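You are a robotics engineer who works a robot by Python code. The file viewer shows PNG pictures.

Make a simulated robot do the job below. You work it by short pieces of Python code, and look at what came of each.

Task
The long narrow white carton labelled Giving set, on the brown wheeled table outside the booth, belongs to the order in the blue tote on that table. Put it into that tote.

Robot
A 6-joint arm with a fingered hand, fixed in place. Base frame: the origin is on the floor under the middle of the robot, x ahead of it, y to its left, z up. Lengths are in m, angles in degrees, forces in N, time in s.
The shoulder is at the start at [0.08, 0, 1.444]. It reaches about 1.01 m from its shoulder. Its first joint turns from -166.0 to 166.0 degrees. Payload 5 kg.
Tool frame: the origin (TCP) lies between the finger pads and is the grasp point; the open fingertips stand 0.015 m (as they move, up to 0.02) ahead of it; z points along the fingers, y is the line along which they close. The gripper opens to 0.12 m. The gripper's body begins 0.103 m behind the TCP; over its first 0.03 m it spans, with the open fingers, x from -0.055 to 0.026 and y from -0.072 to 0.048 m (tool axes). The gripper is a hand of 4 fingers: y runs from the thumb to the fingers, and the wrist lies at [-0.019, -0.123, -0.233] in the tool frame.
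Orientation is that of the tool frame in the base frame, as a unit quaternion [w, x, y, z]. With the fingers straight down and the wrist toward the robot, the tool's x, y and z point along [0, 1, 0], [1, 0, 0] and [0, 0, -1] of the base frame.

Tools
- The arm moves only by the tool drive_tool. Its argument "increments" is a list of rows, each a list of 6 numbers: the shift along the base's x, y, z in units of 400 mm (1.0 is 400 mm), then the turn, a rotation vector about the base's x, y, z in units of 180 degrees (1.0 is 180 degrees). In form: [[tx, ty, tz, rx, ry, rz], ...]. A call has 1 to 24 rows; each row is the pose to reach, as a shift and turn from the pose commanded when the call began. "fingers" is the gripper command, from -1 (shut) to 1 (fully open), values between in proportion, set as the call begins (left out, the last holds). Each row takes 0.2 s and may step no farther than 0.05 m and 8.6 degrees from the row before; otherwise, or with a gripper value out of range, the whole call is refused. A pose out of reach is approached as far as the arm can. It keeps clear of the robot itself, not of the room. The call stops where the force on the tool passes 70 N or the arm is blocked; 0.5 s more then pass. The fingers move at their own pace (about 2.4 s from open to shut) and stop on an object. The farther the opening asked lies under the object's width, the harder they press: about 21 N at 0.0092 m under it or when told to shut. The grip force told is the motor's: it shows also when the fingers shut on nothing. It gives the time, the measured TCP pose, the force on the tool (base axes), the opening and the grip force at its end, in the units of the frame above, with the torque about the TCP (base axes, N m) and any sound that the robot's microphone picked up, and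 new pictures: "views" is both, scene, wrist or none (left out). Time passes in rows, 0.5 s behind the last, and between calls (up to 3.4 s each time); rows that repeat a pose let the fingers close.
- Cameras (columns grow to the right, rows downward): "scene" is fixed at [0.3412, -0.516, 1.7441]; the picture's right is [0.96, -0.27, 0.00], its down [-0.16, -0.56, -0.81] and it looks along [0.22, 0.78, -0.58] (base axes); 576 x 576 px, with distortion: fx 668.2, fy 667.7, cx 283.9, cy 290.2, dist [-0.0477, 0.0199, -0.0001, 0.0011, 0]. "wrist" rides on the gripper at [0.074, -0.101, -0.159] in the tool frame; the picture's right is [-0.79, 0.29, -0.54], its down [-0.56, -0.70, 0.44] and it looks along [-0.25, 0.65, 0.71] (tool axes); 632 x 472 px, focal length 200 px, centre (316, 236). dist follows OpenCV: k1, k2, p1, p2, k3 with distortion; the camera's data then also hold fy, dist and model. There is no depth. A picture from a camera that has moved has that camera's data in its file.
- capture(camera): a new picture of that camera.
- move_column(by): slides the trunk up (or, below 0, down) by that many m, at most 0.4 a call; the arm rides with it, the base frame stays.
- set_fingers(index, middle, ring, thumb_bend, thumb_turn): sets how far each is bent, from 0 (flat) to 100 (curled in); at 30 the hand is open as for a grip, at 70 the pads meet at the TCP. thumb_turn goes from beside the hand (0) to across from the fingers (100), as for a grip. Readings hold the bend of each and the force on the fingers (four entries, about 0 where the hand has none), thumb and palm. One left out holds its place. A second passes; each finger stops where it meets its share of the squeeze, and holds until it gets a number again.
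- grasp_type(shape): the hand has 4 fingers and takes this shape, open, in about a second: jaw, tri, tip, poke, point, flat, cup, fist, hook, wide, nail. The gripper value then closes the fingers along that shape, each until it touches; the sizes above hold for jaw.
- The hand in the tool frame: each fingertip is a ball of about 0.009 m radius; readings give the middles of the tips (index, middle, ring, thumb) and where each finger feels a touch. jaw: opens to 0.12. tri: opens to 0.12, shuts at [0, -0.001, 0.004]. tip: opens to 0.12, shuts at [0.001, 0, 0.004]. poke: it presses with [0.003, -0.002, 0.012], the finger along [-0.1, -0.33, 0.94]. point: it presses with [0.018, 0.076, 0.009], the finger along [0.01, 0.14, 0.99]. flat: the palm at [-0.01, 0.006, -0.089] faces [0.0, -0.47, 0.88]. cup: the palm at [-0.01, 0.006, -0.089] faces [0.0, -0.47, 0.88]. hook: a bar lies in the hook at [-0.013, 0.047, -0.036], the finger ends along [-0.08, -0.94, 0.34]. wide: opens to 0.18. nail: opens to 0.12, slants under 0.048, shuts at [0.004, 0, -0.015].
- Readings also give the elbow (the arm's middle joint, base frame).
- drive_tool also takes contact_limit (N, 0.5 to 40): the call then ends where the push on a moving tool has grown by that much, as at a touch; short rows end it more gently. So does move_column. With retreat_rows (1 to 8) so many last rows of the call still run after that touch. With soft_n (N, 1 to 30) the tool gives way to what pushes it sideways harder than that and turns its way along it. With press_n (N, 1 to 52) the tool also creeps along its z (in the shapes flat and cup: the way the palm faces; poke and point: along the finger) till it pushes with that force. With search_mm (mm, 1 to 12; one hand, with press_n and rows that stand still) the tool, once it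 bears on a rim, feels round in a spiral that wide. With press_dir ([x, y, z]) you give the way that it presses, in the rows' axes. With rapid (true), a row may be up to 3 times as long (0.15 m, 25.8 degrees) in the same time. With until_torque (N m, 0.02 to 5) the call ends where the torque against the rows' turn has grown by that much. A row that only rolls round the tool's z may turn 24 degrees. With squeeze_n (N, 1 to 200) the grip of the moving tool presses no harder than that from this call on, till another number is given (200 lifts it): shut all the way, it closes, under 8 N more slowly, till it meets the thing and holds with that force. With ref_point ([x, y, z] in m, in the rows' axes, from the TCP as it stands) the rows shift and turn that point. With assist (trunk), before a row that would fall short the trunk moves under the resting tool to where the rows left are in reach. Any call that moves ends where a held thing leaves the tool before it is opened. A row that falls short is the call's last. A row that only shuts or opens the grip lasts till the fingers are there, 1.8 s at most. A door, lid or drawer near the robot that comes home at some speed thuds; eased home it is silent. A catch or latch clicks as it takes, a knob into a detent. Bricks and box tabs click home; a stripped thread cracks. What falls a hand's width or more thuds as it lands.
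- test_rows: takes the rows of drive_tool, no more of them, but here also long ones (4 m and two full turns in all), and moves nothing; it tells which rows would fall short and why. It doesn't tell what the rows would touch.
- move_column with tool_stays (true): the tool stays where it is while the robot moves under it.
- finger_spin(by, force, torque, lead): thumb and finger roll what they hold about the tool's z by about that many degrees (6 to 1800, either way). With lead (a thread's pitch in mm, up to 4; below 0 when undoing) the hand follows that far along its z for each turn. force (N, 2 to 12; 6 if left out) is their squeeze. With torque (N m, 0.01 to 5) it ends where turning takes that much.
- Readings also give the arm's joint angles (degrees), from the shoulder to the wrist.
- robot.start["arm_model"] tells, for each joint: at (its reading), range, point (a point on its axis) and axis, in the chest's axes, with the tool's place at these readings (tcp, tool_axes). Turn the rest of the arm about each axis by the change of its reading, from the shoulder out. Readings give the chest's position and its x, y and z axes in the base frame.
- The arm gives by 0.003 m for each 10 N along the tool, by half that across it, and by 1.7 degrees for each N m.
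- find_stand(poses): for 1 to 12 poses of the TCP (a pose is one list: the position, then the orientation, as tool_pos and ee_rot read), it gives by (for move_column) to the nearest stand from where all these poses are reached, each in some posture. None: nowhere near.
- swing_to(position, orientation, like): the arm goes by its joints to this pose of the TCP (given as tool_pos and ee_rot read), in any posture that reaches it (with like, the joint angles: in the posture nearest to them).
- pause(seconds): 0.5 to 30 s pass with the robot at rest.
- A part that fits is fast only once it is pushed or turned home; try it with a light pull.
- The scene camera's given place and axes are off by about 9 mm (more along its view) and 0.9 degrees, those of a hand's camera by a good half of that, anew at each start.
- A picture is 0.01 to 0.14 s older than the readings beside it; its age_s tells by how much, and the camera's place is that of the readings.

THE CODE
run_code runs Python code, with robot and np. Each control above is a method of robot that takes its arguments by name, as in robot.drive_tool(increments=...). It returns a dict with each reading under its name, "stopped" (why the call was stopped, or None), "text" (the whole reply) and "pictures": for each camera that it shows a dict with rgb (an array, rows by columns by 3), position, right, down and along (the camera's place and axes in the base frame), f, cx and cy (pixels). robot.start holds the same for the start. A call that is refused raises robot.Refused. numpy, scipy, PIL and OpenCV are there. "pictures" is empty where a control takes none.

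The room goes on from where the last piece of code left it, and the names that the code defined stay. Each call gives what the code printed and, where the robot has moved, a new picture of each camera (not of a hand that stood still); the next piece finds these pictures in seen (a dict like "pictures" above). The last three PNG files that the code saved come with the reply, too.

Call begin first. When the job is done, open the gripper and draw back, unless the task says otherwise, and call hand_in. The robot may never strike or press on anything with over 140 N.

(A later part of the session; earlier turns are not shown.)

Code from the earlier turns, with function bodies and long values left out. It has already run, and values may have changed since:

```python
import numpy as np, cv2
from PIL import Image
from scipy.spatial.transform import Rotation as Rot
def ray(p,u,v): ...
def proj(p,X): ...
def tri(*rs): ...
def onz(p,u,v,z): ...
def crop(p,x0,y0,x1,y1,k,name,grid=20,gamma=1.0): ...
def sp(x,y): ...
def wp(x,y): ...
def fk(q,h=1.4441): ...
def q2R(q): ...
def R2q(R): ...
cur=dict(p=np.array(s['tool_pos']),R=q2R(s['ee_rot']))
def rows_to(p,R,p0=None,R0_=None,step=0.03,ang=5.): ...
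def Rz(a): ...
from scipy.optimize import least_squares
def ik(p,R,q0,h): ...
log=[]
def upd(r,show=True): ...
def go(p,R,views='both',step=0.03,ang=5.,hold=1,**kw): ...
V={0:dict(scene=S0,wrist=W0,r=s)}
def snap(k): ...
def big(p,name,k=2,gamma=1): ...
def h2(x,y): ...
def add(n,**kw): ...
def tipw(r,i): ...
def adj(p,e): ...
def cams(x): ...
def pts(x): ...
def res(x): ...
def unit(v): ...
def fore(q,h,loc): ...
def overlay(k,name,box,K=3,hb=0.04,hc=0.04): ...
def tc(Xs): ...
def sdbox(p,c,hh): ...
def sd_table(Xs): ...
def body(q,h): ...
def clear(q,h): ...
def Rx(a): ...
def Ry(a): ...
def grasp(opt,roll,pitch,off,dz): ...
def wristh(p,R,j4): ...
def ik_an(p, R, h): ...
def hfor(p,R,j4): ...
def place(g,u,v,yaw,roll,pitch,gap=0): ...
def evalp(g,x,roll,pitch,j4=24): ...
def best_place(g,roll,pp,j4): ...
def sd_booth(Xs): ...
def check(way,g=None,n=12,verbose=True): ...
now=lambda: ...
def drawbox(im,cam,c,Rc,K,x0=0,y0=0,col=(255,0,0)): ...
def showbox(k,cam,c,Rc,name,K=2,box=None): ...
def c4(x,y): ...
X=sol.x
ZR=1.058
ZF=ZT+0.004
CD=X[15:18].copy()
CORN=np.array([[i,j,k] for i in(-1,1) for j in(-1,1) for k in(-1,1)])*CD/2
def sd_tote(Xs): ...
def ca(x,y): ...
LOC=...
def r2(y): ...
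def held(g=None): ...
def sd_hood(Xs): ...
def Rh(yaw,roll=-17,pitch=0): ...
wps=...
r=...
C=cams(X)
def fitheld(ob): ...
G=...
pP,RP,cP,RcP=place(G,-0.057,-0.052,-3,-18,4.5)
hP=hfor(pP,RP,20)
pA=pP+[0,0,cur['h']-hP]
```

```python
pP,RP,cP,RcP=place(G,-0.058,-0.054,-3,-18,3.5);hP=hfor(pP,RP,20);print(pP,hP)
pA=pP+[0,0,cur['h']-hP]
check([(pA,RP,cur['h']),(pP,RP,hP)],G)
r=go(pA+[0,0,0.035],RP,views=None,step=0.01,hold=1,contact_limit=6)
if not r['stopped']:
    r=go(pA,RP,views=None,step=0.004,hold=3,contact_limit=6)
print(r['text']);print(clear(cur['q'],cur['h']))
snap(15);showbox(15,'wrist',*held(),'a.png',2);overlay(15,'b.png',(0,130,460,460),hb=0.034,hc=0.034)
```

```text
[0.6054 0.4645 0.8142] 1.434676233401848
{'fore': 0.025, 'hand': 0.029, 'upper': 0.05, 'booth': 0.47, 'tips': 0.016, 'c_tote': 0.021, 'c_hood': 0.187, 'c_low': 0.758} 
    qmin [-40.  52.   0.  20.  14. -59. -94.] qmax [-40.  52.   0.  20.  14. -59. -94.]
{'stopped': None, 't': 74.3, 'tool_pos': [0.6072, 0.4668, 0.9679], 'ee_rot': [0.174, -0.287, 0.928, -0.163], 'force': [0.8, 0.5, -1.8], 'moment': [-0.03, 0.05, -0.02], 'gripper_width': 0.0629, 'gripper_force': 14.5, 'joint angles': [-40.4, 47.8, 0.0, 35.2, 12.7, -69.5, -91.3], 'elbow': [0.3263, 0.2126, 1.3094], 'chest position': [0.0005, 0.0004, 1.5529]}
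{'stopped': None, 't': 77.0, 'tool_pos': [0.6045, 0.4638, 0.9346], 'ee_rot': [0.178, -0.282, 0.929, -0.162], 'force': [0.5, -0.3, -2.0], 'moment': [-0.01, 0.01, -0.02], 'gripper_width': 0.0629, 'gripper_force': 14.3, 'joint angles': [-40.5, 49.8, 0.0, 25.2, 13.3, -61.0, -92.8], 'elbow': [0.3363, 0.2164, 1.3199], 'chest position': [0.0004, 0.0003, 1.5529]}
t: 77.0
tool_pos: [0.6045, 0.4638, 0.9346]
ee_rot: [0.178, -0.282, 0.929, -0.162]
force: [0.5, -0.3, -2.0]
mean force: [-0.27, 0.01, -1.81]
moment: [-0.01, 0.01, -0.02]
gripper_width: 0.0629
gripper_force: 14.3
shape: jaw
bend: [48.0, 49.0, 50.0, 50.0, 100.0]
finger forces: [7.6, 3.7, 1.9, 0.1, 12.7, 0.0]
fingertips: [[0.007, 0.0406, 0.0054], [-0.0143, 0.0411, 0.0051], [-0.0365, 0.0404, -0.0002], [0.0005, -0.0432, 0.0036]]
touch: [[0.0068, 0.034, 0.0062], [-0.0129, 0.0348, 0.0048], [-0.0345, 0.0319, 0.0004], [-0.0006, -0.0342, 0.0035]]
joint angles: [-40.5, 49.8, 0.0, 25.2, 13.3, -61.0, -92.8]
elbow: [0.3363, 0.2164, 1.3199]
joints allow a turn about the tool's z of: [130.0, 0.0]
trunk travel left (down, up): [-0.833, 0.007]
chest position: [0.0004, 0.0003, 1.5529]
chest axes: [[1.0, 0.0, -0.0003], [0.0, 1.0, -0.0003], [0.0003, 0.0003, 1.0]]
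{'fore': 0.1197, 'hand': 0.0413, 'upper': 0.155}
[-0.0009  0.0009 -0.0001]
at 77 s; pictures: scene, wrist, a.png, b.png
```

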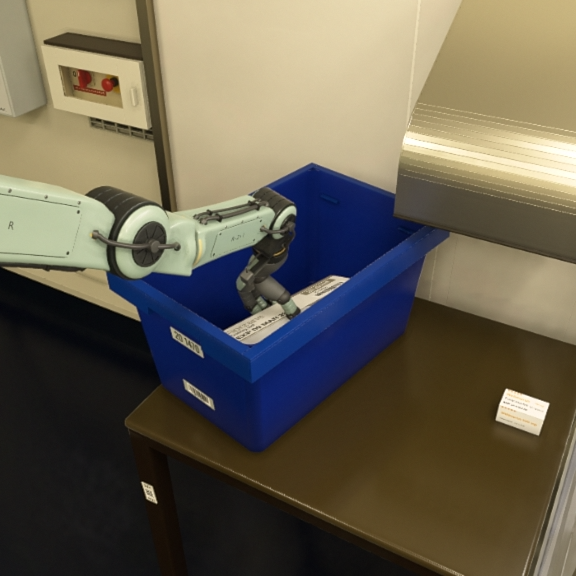

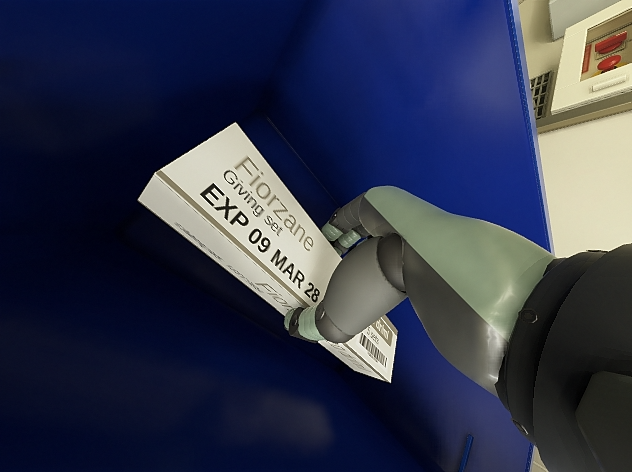

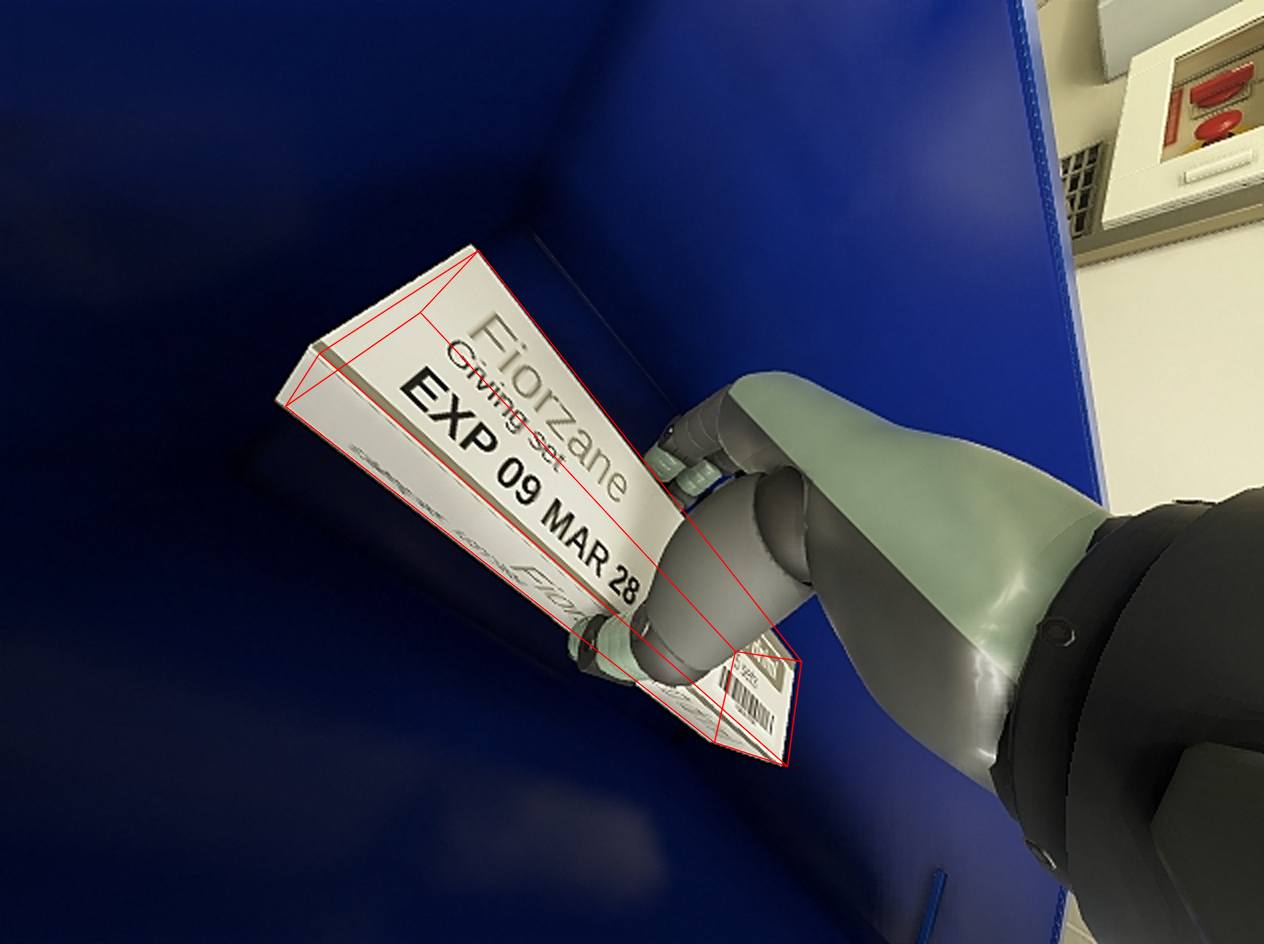

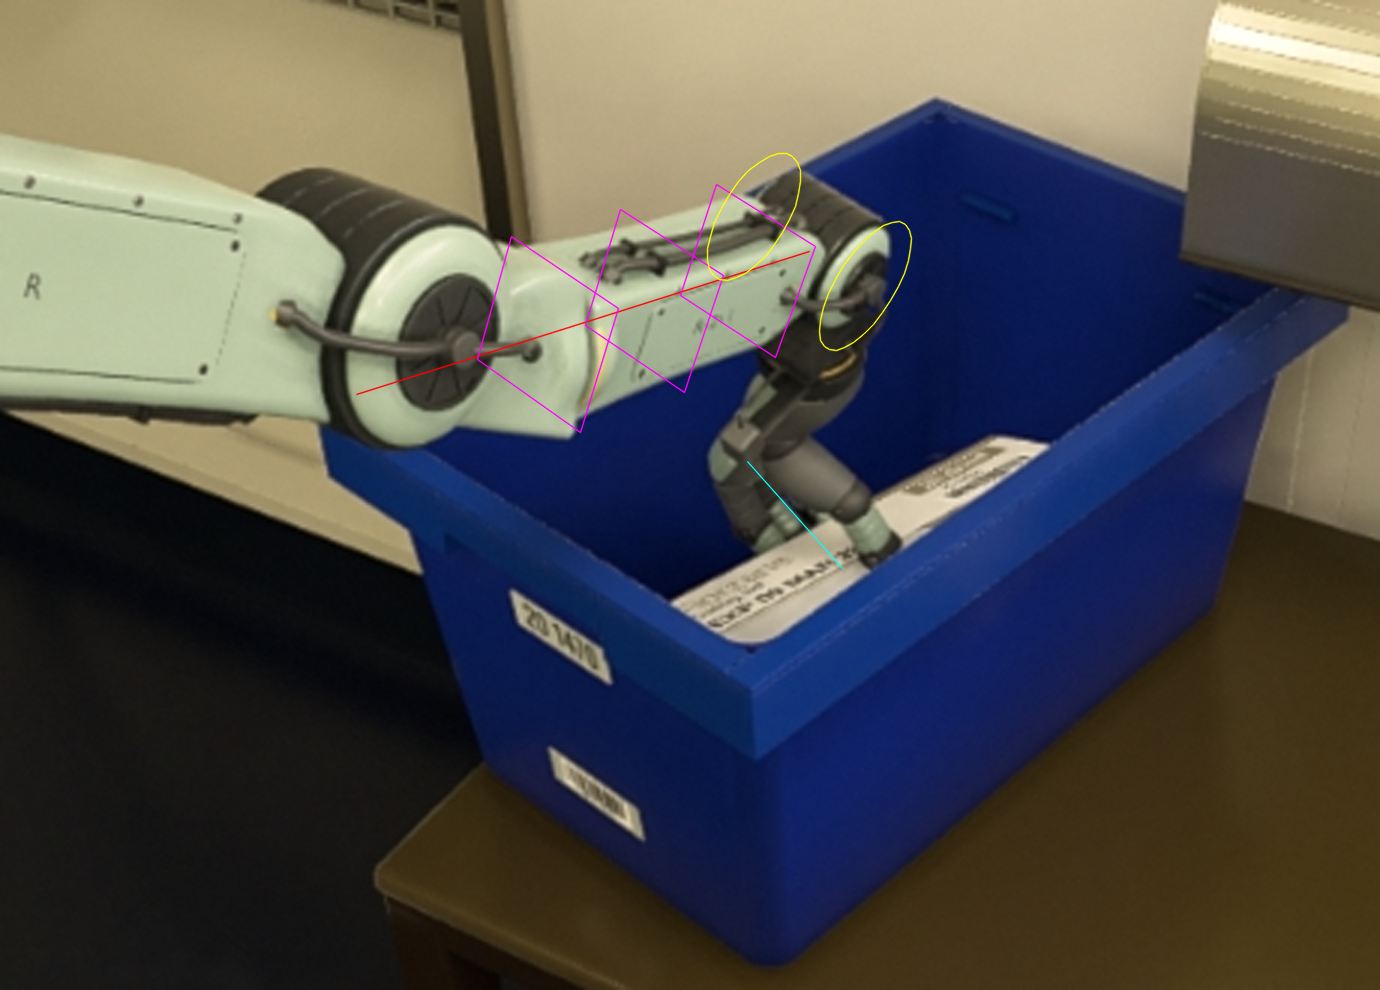

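```python
def status():
    c,Rc=held();E=CORN@Rc.T+c;gap=E[:,2].min()-ZF
    print('gap',round(gap,4),'j4',cur['q'][3],'now',clear(cur['q'],cur['h']),'at touch',clear(cur['q'],cur['h']-gap),'corners',np.round(tc(E)[::2],3).tolist())
    return gap
status()
r=upd(robot.drive_tool(increments=[[0.001/0.4*k/2,0.001/0.4*k/2,-0.003/0.4*k/2,0,0,0] for k in(1,2,2,2)]));print(r['text'].split('\n')[0])
gap=status()
r=upd(robot.move_column(by=-(gap-0.025),contact_limit=3));status()
snap(16);showbox(16,'wrist',*held(),'a.png',2);overlay(16,'b.png',(0,130,460,460),hb=0.034,hc=0.034)
```

```text
gap 0.1212 j4 25.2 now {'fore': 0.1197, 'hand': 0.0413, 'upper': 0.155} at touch {'fore': 0.0164, 'hand': 0.0304, 'upper': 0.0421} corners [[-0.227, -0.086, 0.92], [-0.224, -0.02, 0.899], [0.102, -0.104, 0.901], [0.105, -0.038, 0.88]]
{'stopped': None, 't': 77.9, 'tool_pos': [0.6043, 0.4648, 0.9308], 'ee_rot': [0.177, -0.282, 0.929, -0.163], 'force': [-1.3, -0.4, -3.4], 'moment': [-0.01, 0.02, -0.04], 'gripper_width': 0.0629, 'gripper_force': 14.5, 'joint angles': [-40.5, 51.4, 0.0, 21.3, 13.5, -58.8, -93.4], 'elbow': [0.3424, 0.2233, 1.33], 'chest position': [0.0003, 0.0004, 1.5529]}
t: 77.9
gap 0.1169 j4 21.3 now {'fore': 0.1171, 'hand': 0.0408, 'upper': 0.1598} at touch {'fore': 0.0233, 'hand': 0.0303, 'upper': 0.0489} corners [[-0.226, -0.085, 0.916], [-0.224, -0.019, 0.895], [0.103, -0.104, 0.897], [0.105, -0.038, 0.876]]
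{'stopped': None, 't': 84.7, 'tool_pos': [0.6037, 0.4642, 0.84], 'ee_rot': [0.177, -0.282, 0.929, -0.163], 'force': [0.2, -0.6, -2.1], 'moment': [-0.02, 0.03, 0.03], 'gripper_width': 0.0628, 'gripper_force': 14.3, 'joint angles': [-40.5, 52.2, 0.0, 19.2, 13.7, -57.6, -93.7], 'elbow': [0.342, 0.2272, 1.2437], 'chest position': [0.0002, 0.002, 1.4625]}
gap 0.0261 j4 19.2 now {'fore': 0.0494, 'hand': 0.0325, 'upper': 0.0751} at touch {'fore': 0.0247, 'hand': 0.0301, 'upper': 0.0511} corners [[-0.227, -0.086, 0.826], [-0.225, -0.02, 0.804], [0.102, -0.104, 0.806], [0.104, -0.038, 0.785]]
[ 0.0004  0.0006 -0.0014]
at 85 s; pictures: scene, wrist, a.png, b.png
```

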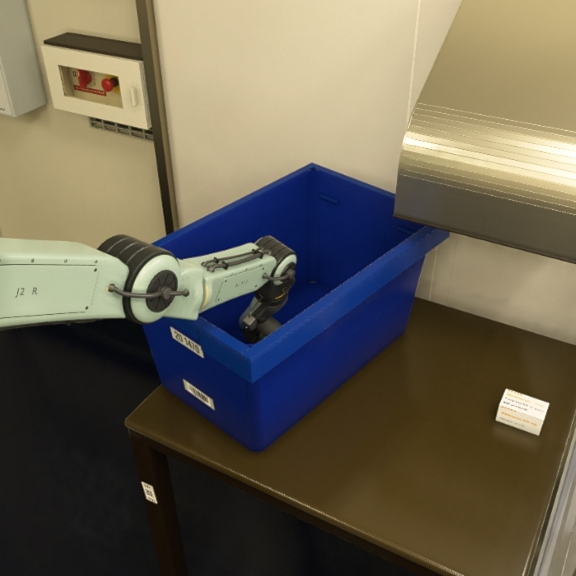

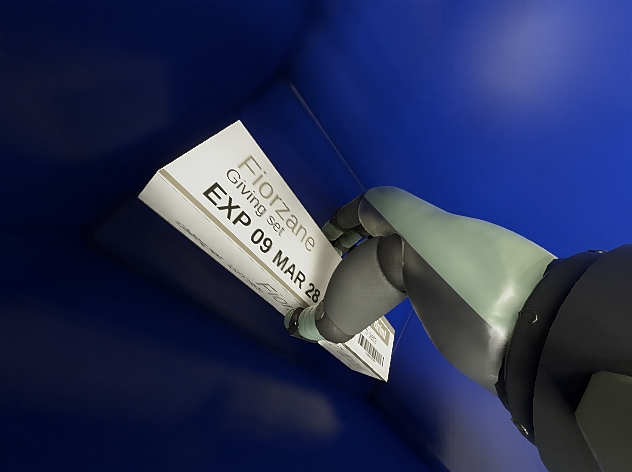

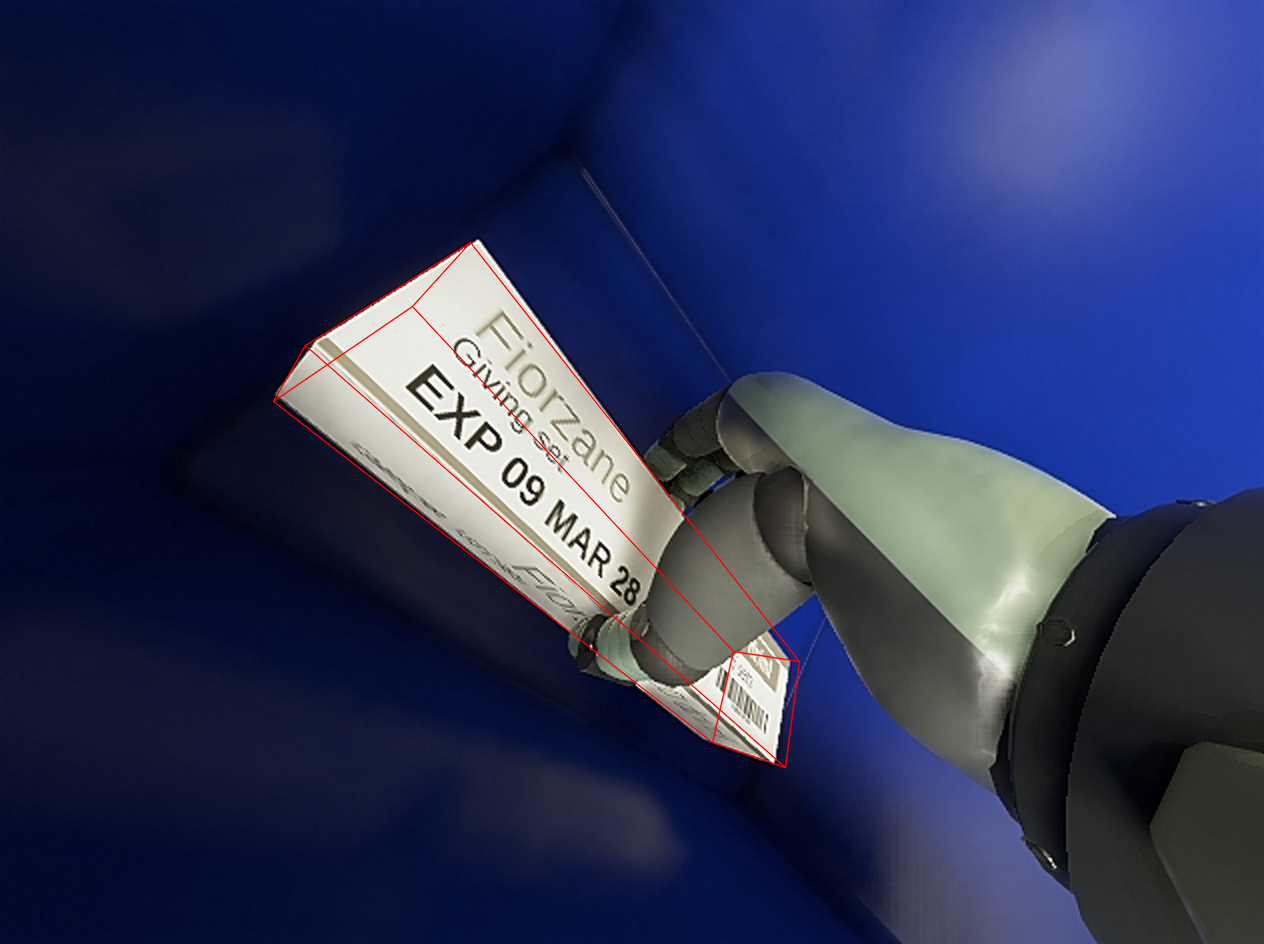

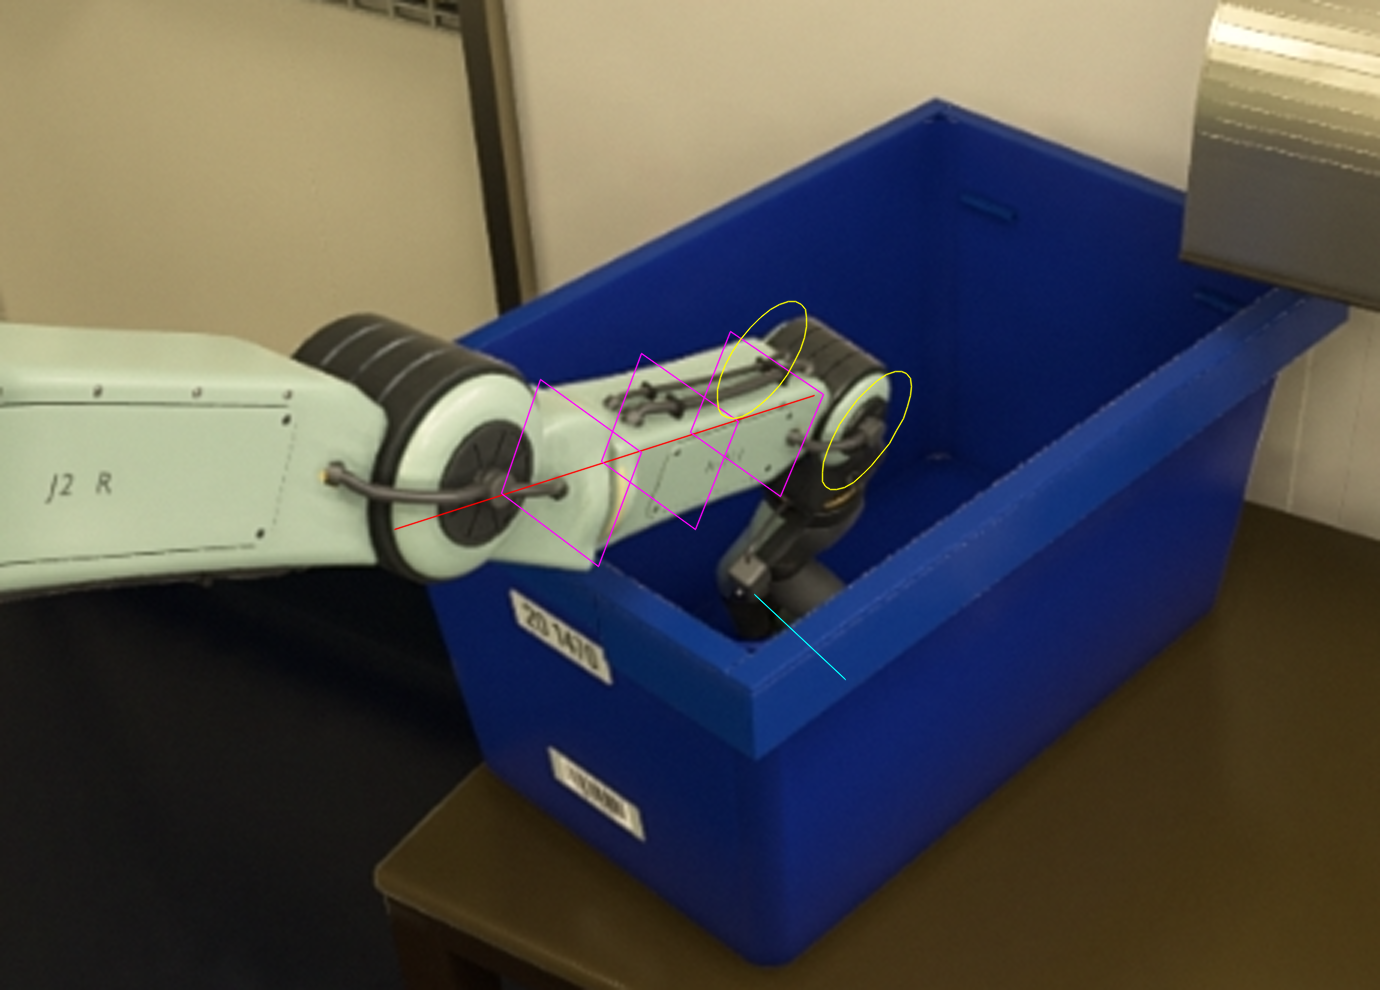

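```python
for dz in(-0.016,-0.010,-0.007):
    r=upd(robot.move_column(by=dz,contact_limit=3),False);st=r['stopped']
    r=upd(robot.pause(seconds=1),False);print(st,r['tool_pos'],r.get('mean force'),r['moment'],r['finger forces']);status()
    if st or clear(cur['q'],cur['h'])['fore']<0.02: break
snap(17);showbox(17,'wrist',*held(),'a.png',2);overlay(17,'b.png',(0,130,460,460),hb=0.034,hc=0.034)
```

```text
None [0.6041, 0.4637, 0.8235] [0.0, 0.02, -1.96] [0.0, 0.02, -0.01] [8.1, 4.2, 1.4, 0.1, 13.1, 0.0]
gap 0.0096 j4 19.2 now {'fore': 0.0361, 'hand': 0.0315, 'upper': 0.0619} at touch {'fore': 0.0269, 'hand': 0.0307, 'upper': 0.0531} corners [[-0.227, -0.086, 0.809], [-0.225, -0.02, 0.788], [0.102, -0.104, 0.79], [0.104, -0.039, 0.768]]
None [0.6032, 0.4659, 0.8131] [-0.02, -0.21, -1.57] [0.03, -0.06, 0.01] [7.7, 4.1, 1.5, 0.1, 13.0, 0.0]
gap -0.0 j4 19.7 now {'fore': 0.0254, 'hand': 0.0315, 'upper': 0.0522} at touch {'fore': 0.0255, 'hand': 0.0315, 'upper': 0.0522} corners [[-0.227, -0.084, 0.798], [-0.224, -0.018, 0.777], [0.102, -0.102, 0.78], [0.105, -0.036, 0.759]]
None [0.604, 0.4668, 0.8078] [0.29, 0.06, -1.33] [0.07, -0.06, 0.01] [7.0, 4.6, 2.2, 0.0, 13.5, 0.0]
gap -0.0049 j4 19.2 now {'fore': 0.0202, 'hand': 0.0283, 'upper': 0.0469} at touch {'fore': 0.0248, 'hand': 0.0314, 'upper': 0.0513} corners [[-0.225, -0.083, 0.792], [-0.223, -0.018, 0.771], [0.104, -0.102, 0.775], [0.106, -0.036, 0.754]]
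[ 0.0008 -0.0001  0.0003]
at 92 s; pictures: scene, wrist, a.png, b.png
```

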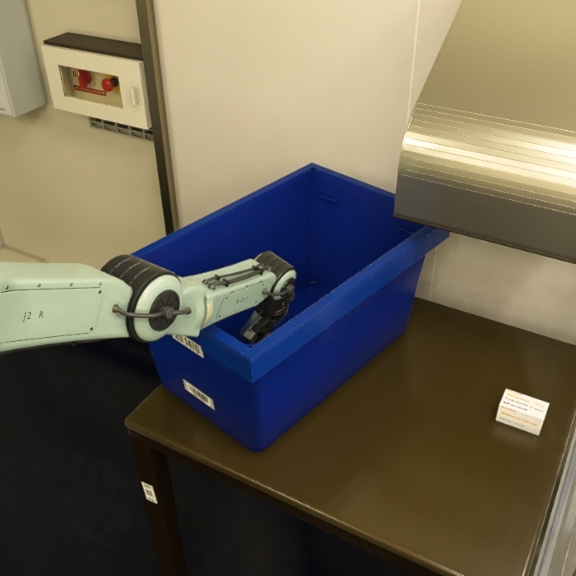

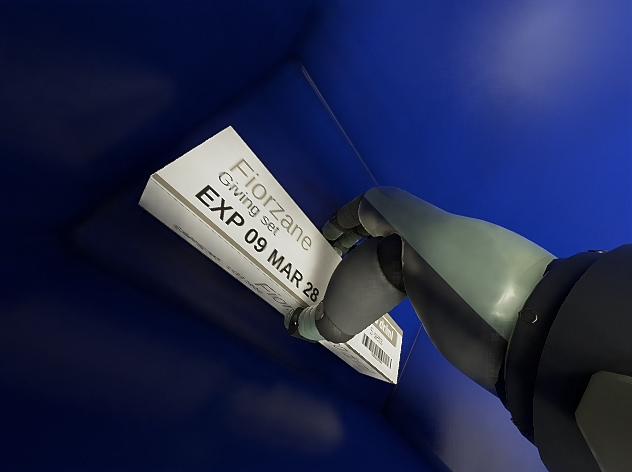

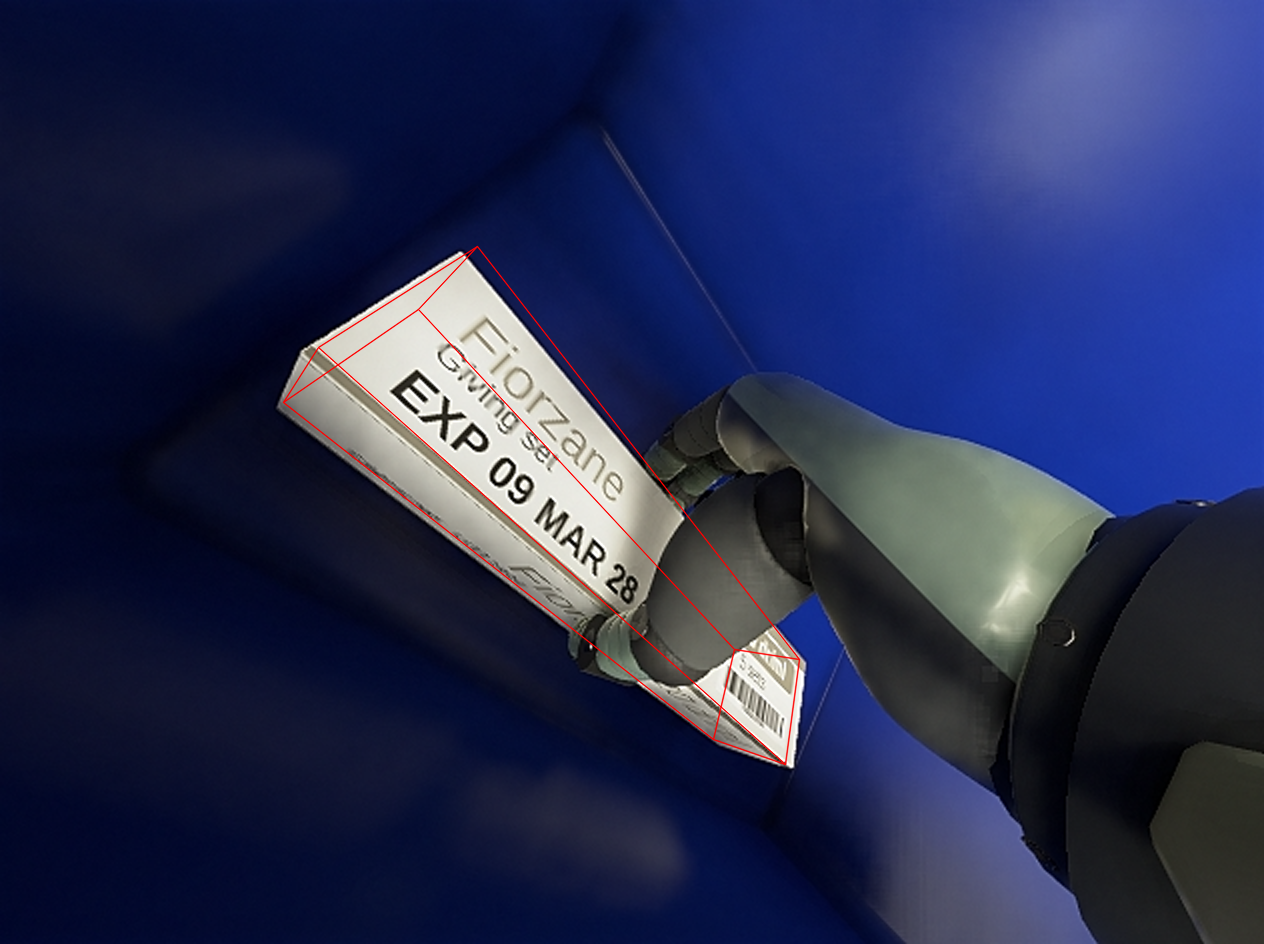

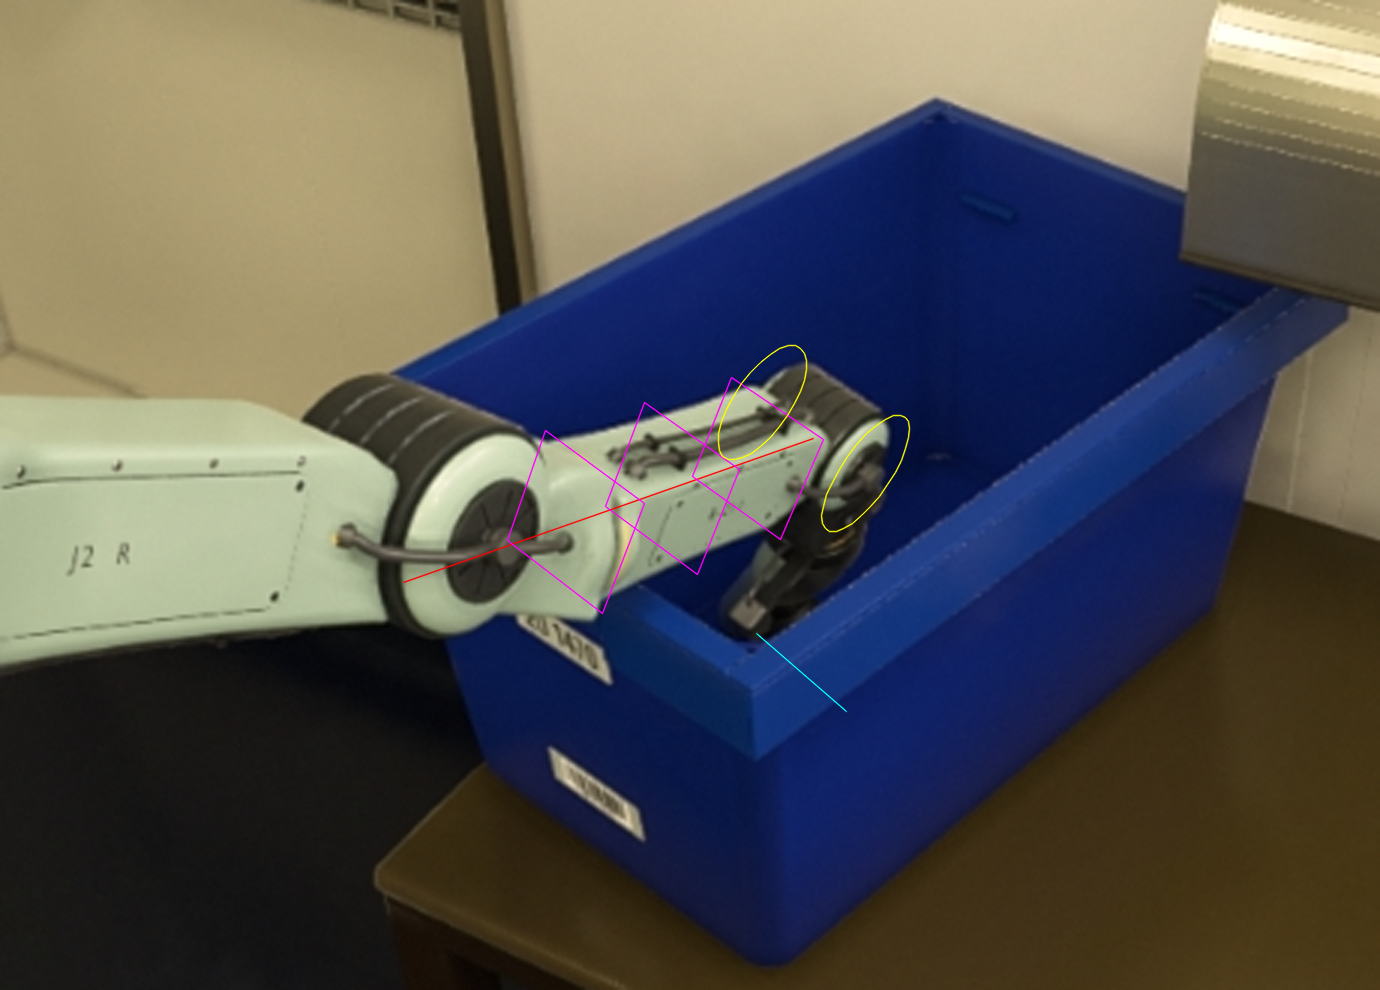

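```python
r=upd(robot.move_column(by=-0.003,contact_limit=2),False);print(r['stopped']);status()
r=upd(robot.pause(seconds=1),False);print(r['tool_pos'],r.get('mean force'))
for f in(0.13,0.25,0.45,0.7):
    r=upd(robot.drive_tool(increments=[[0]*6]*3,fingers=f),False)
    print(f,r['stopped'],r['tool_pos'],r['gripper_width'],r.get('mean force'),r['finger forces'],[l for l in r['text'].split('\n') if 'sound' in l.lower() or 'heard' in l.lower()])
print(r['text']);print(clear(cur['q'],cur['h']))
snap(18);big(V[18]['wrist'],'a.png',gamma=.7)
```

```text
None
gap -0.0082 j4 19.9 now {'fore': 0.0154, 'hand': 0.0243, 'upper': 0.043} at touch {'fore': 0.0232, 'hand': 0.0314, 'upper': 0.0502} corners [[-0.226, -0.085, 0.789], [-0.223, -0.02, 0.768], [0.103, -0.104, 0.772], [0.106, -0.038, 0.75]]
[0.6044, 0.465, 0.8044] [0.2, -0.15, -1.21]
0.13 None [0.6046, 0.4651, 0.8045] 0.068 [0.11, -0.15, -0.66] [0.5, 0.0, 0.1, 0.1, 1.1, 0.0] []
0.25 None [0.6042, 0.4652, 0.8045] 0.0745 [-0.05, -0.1, -0.11] [0.2, 0.0, 0.0, 0.0, 0.3, 0.0] []
0.45 None [0.6043, 0.4651, 0.8045] 0.0841 [0.1, 0.04, 0.05] [0.0, 0.0, 0.1, 0.0, 0.0, 0.0] []
0.7 None [0.6043, 0.4651, 0.8045] 0.1007 [-0.16, 0.17, 0.01] [0.0, 0.0, 0.1, 0.1, 0.0, 0.0] []
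t: 98.3
tool_pos: [0.6043, 0.4651, 0.8045]
ee_rot: [0.178, -0.281, 0.929, -0.164]
force: [-0.2, 0.2, 0.3]
mean force: [-0.16, 0.17, 0.01]
moment: [0.02, 0.02, 0.01]
gripper_width: 0.1007
gripper_force: 0.0
shape: jaw
bend: [36.0, 36.0, 36.0, 37.0, 98.0]
finger forces: [0.0, 0.0, 0.1, 0.1, 0.0, 0.0]
fingertips: [[0.0073, 0.0597, 0.0047], [-0.0143, 0.0594, 0.0045], [-0.0357, 0.0609, -0.0002], [-0.0014, -0.0619, 0.0028]]
joint angles: [-40.6, 52.6, 0.0, 18.2, 13.8, -56.9, -93.8]
elbow: [0.3453, 0.2242, 1.2131]
joints allow a turn about the tool's z of: [120.0, 0.0]
trunk travel left (down, up): [-0.707, 0.133]
chest position: [0.0, -0.0006, 1.4285]
chest axes: [[1.0, 0.0, -0.0001], [0.0, 1.0, -0.0002], [0.0001, 0.0002, 1.0]]
{'fore': 0.0179, 'hand': 0.0241, 'upper': 0.045}
at 98 s; pictures: scene, wrist, a.png
```

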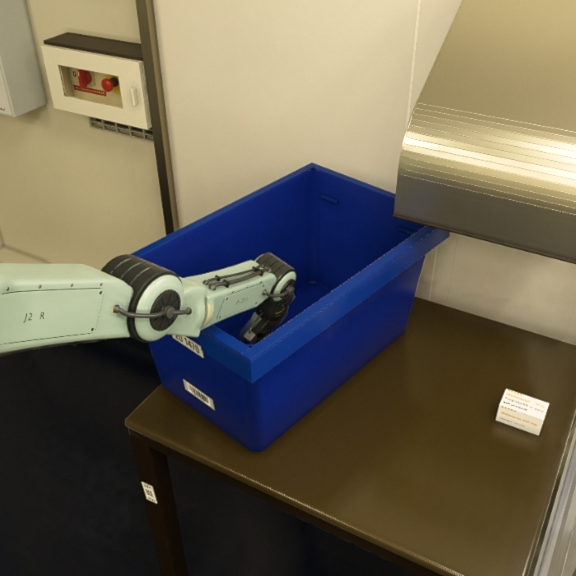

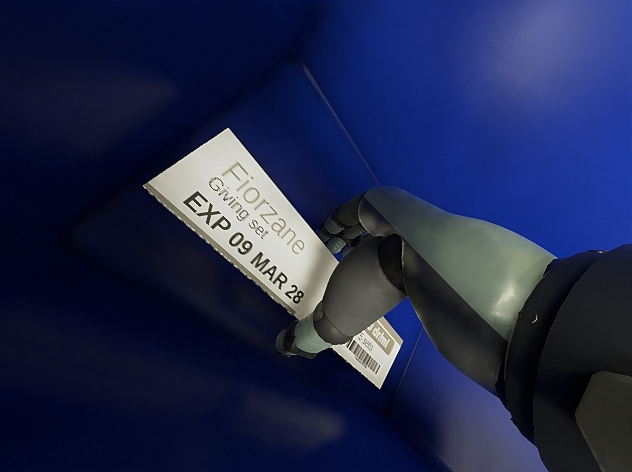

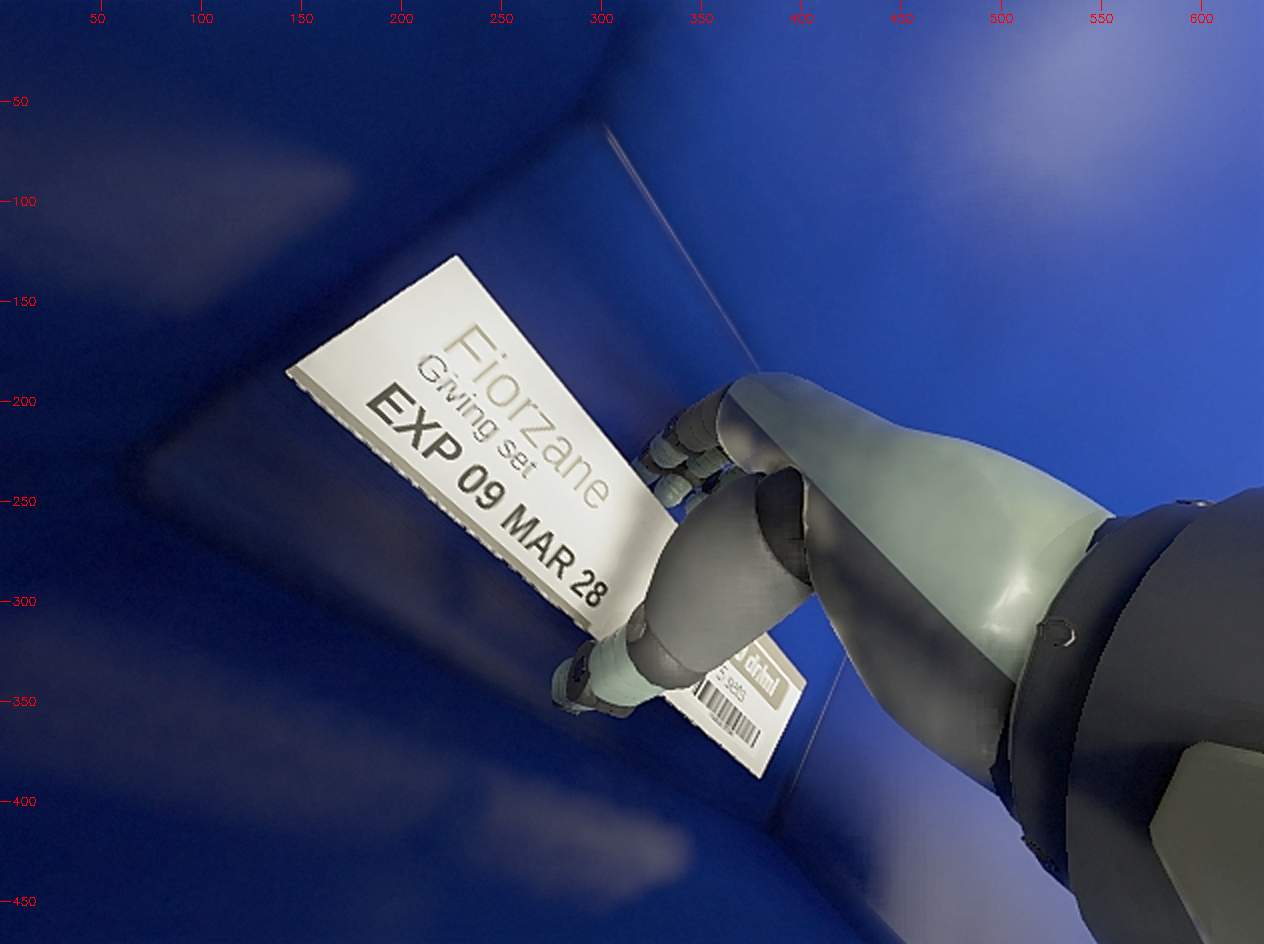

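```python
r=upd(robot.move_column(by=0.06,contact_limit=3));print(r['finger forces'])
r=upd(robot.move_column(by=1.552-cur['h']))
pU=np.array([0.597,0.475,1.16]);RU=Rh(30)
check([now(),(pU,RU,cur['h']),(np.array([0.56,0.46,1.19]),Rh(35,-20,-8),cur['h'])])
print(robot.test_rows(increments=rows_to(pU,RU,step=0.015))['text'])
r=go(pU,RU,views=None,step=0.015,hold=1,fingers=1)
snap(19);big(V[19]['wrist'],'a.png',gamma=.7)
```

```text
{'stopped': None, 't': 102.6, 'tool_pos': [0.6046, 0.4652, 0.8632], 'ee_rot': [0.178, -0.281, 0.929, -0.164], 'force': [-0.3, -0.4, 1.4], 'moment': [-0.01, -0.01, 0.05], 'gripper_width': 0.1007, 'gripper_force': 0.1, 'joint angles': [-40.6, 52.1, 0.0, 19.4, 13.7, -57.6, -93.7], 'elbow': [0.345, 0.2266, 1.2642], 'chest position': [0.0003, -0.0005, 1.4879]}
[0.0, 0.0, 0.0, 0.0, 0.0, 0.0]
{'stopped': None, 't': 104.0, 'tool_pos': [0.6026, 0.4653, 0.9288], 'ee_rot': [0.178, -0.281, 0.929, -0.164], 'force': [0.0, -0.1, 0.6], 'moment': [-0.01, 0.0, 0.0], 'gripper_width': 0.1007, 'gripper_force': 0.0, 'joint angles': [-40.7, 52.0, 0.0, 19.7, 13.7, -57.7, -93.6], 'elbow': [0.3429, 0.2234, 1.3303], 'chest position': [0.0007, 0.0003, 1.5519]}
{'fore': 0.116, 'hand': 0.042, 'upper': 0.149, 'booth': 0.473, 'tips': 0.03} 
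    qmin [-41.  43.   0.  22.  12. -99. -93.] qmax [-41.  51.   0.  71.  13. -59. -85.]
{'fore': 0.213, 'hand': 0.142, 'upper': 0.194, 'booth': 0.482, 'tips': 0.131} 
    qmin [ -44.   38.    0.   71.    9. -104.  -88.] qmax [-41.  46.   0.  90.  12. -99. -85.]
every row is in reach
fingertips at the last pose, as now bent (base frame): [[0.567, 0.518, 1.129], [0.583, 0.53, 1.136], [0.597, 0.544, 1.146], [0.628, 0.425, 1.18]]
{'stopped': None, 't': 107.7, 'tool_pos': [0.599, 0.4751, 1.1604], 'ee_rot': [0.205, -0.283, 0.926, -0.145], 'force': [0.2, 0.5, 0.8], 'moment': [0.0, 0.03, -0.01], 'gripper_width': 0.1129, 'gripper_force': 0.0, 'joint angles': [-41.2, 46.3, 0.0, 70.3, 12.3, -98.3, -84.9], 'elbow': [0.3218, 0.2114, 1.298], 'chest position': [0.0008, 0.0004, 1.5519]}
at 109 s; pictures: scene, wrist, a.png
```

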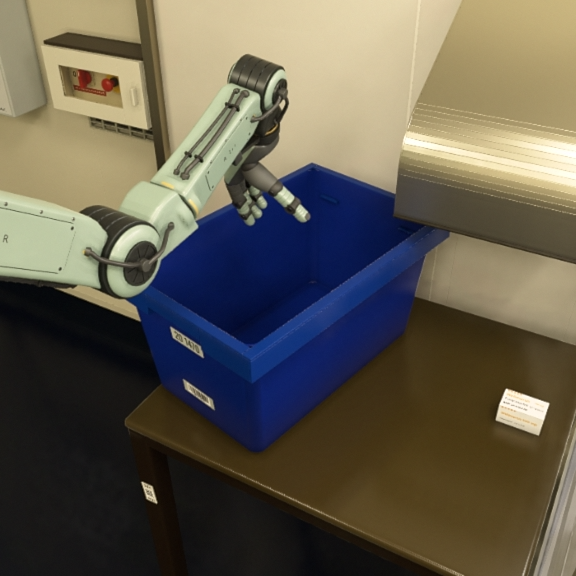

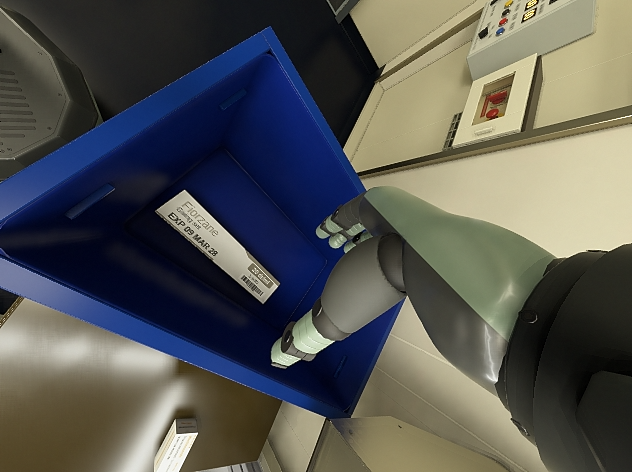

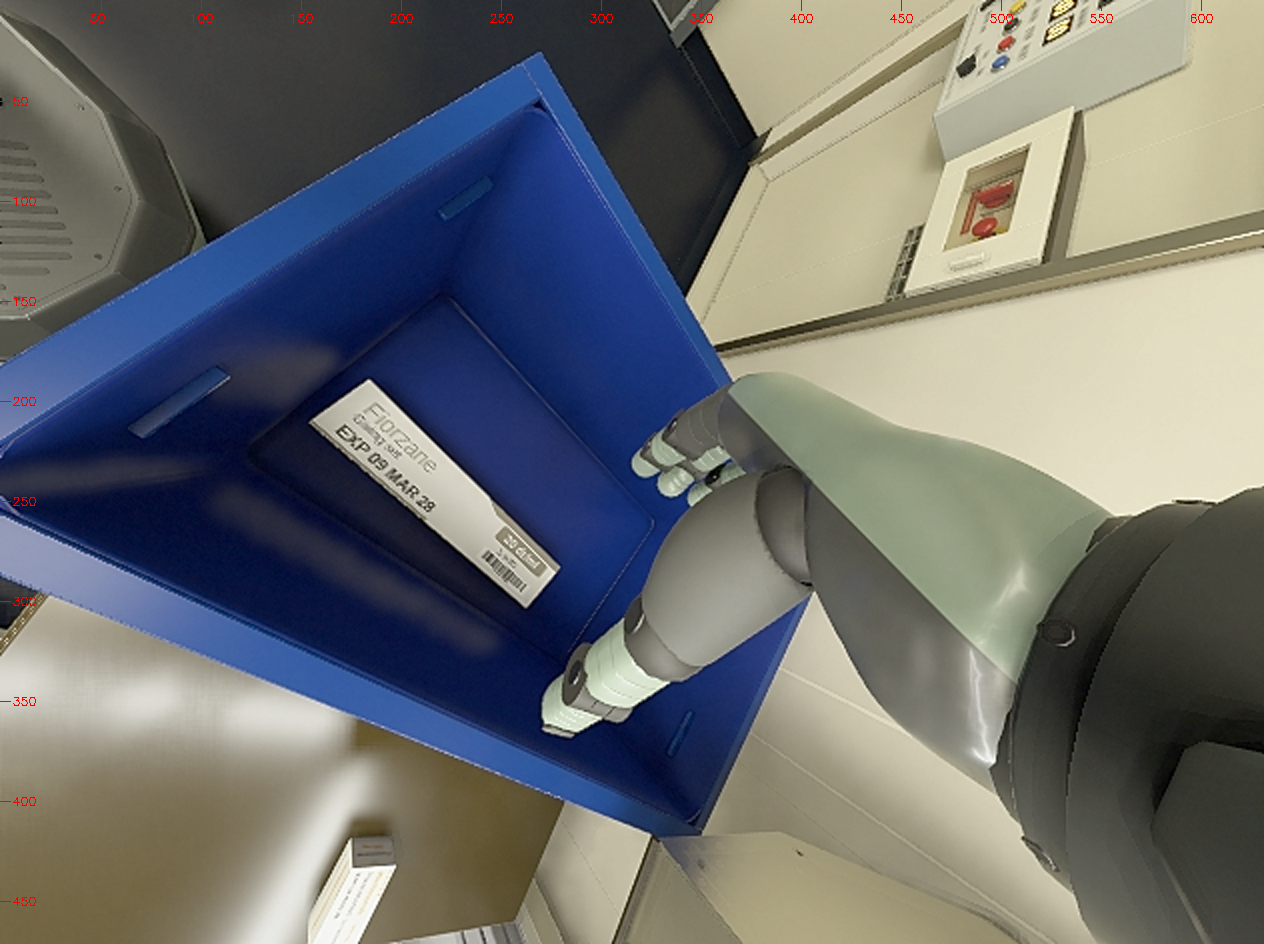

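```python
pE=np.array([0.56,0.46,1.22]);RE=Rh(35,-20,-10)
check([now(),(pE,RE,cur['h'])])
t=robot.test_rows(increments=rows_to(pE,RE,step=0.015))['text'];print(t)
if 'every row' in t: go(pE,RE,views=None,step=0.015,ang=3)
r=upd(robot.pause(seconds=3));snap(20)
C=cams(X)
print([tc(onz(C['W19'],*h2(*a),ZF+CD[2])) for a in[(369,379),(309,423),(527,608),(561,568)]])
d=np.abs(V[0]['scene']['rgb'].astype(int)-V[20]['scene']['rgb']).max(2)
Image.fromarray(np.uint8(np.clip(d*4,0,255))).resize((1152,1152)).save('c.png')
print([ (x['t'],x['stopped']) for x in log if x['stopped']],[l for x in log for l in x['text'].split('\n') if 'sound' in l.lower() or 'thud' in l.lower()])
```

```text
{'fore': 0.211, 'hand': 0.143, 'upper': 0.198, 'booth': 0.48, 'tips': 0.131} 
    qmin [ -44.   39.    0.   70.    9. -106.  -88.] qmax [-41.  46.   0.  93.  12. -98. -85.]
every row is in reach
fingertips at the last pose, as now bent (base frame): [[0.525, 0.507, 1.182], [0.54, 0.522, 1.192], [0.55, 0.536, 1.205], [0.592, 0.405, 1.247]]
{'stopped': None, 't': 112.9, 'tool_pos': [0.5588, 0.4599, 1.2185], 'ee_rot': [0.298, -0.304, 0.894, -0.14], 'force': [0.5, -0.2, 1.2], 'moment': [-0.03, 0.01, 0.0], 'gripper_width': 0.1129, 'gripper_force': 0.1, 'joint angles': [-44.2, 39.1, 0.0, 93.7, 8.6, -106.1, -87.9], 'elbow': [0.2881, 0.1997, 1.2595], 'chest position': [0.0007, 0.0003, 1.5519]}
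{'stopped': None, 't': 116.2, 'tool_pos': [0.5588, 0.4599, 1.2184], 'ee_rot': [0.298, -0.304, 0.894, -0.14], 'force': [-0.4, 0.0, 0.3], 'moment': [0.0, -0.03, -0.01], 'gripper_width': 0.1129, 'gripper_force': 0.2, 'joint angles': [-44.2, 39.1, 0.0, 93.7, 8.6, -106.0, -87.9], 'elbow': [0.2881, 0.1997, 1.2595], 'chest position': [0.0008, 0.0004, 1.5519]}
[array([[-0.2225, -0.007 ,  0.8135]]), array([[-0.2269, -0.0771,  0.8135]]), array([[ 0.1027, -0.1016,  0.8135]]), array([[ 0.1082, -0.0323,  0.8135]])]
[] []
at 117 s; pictures: scene, wrist, c.png
```

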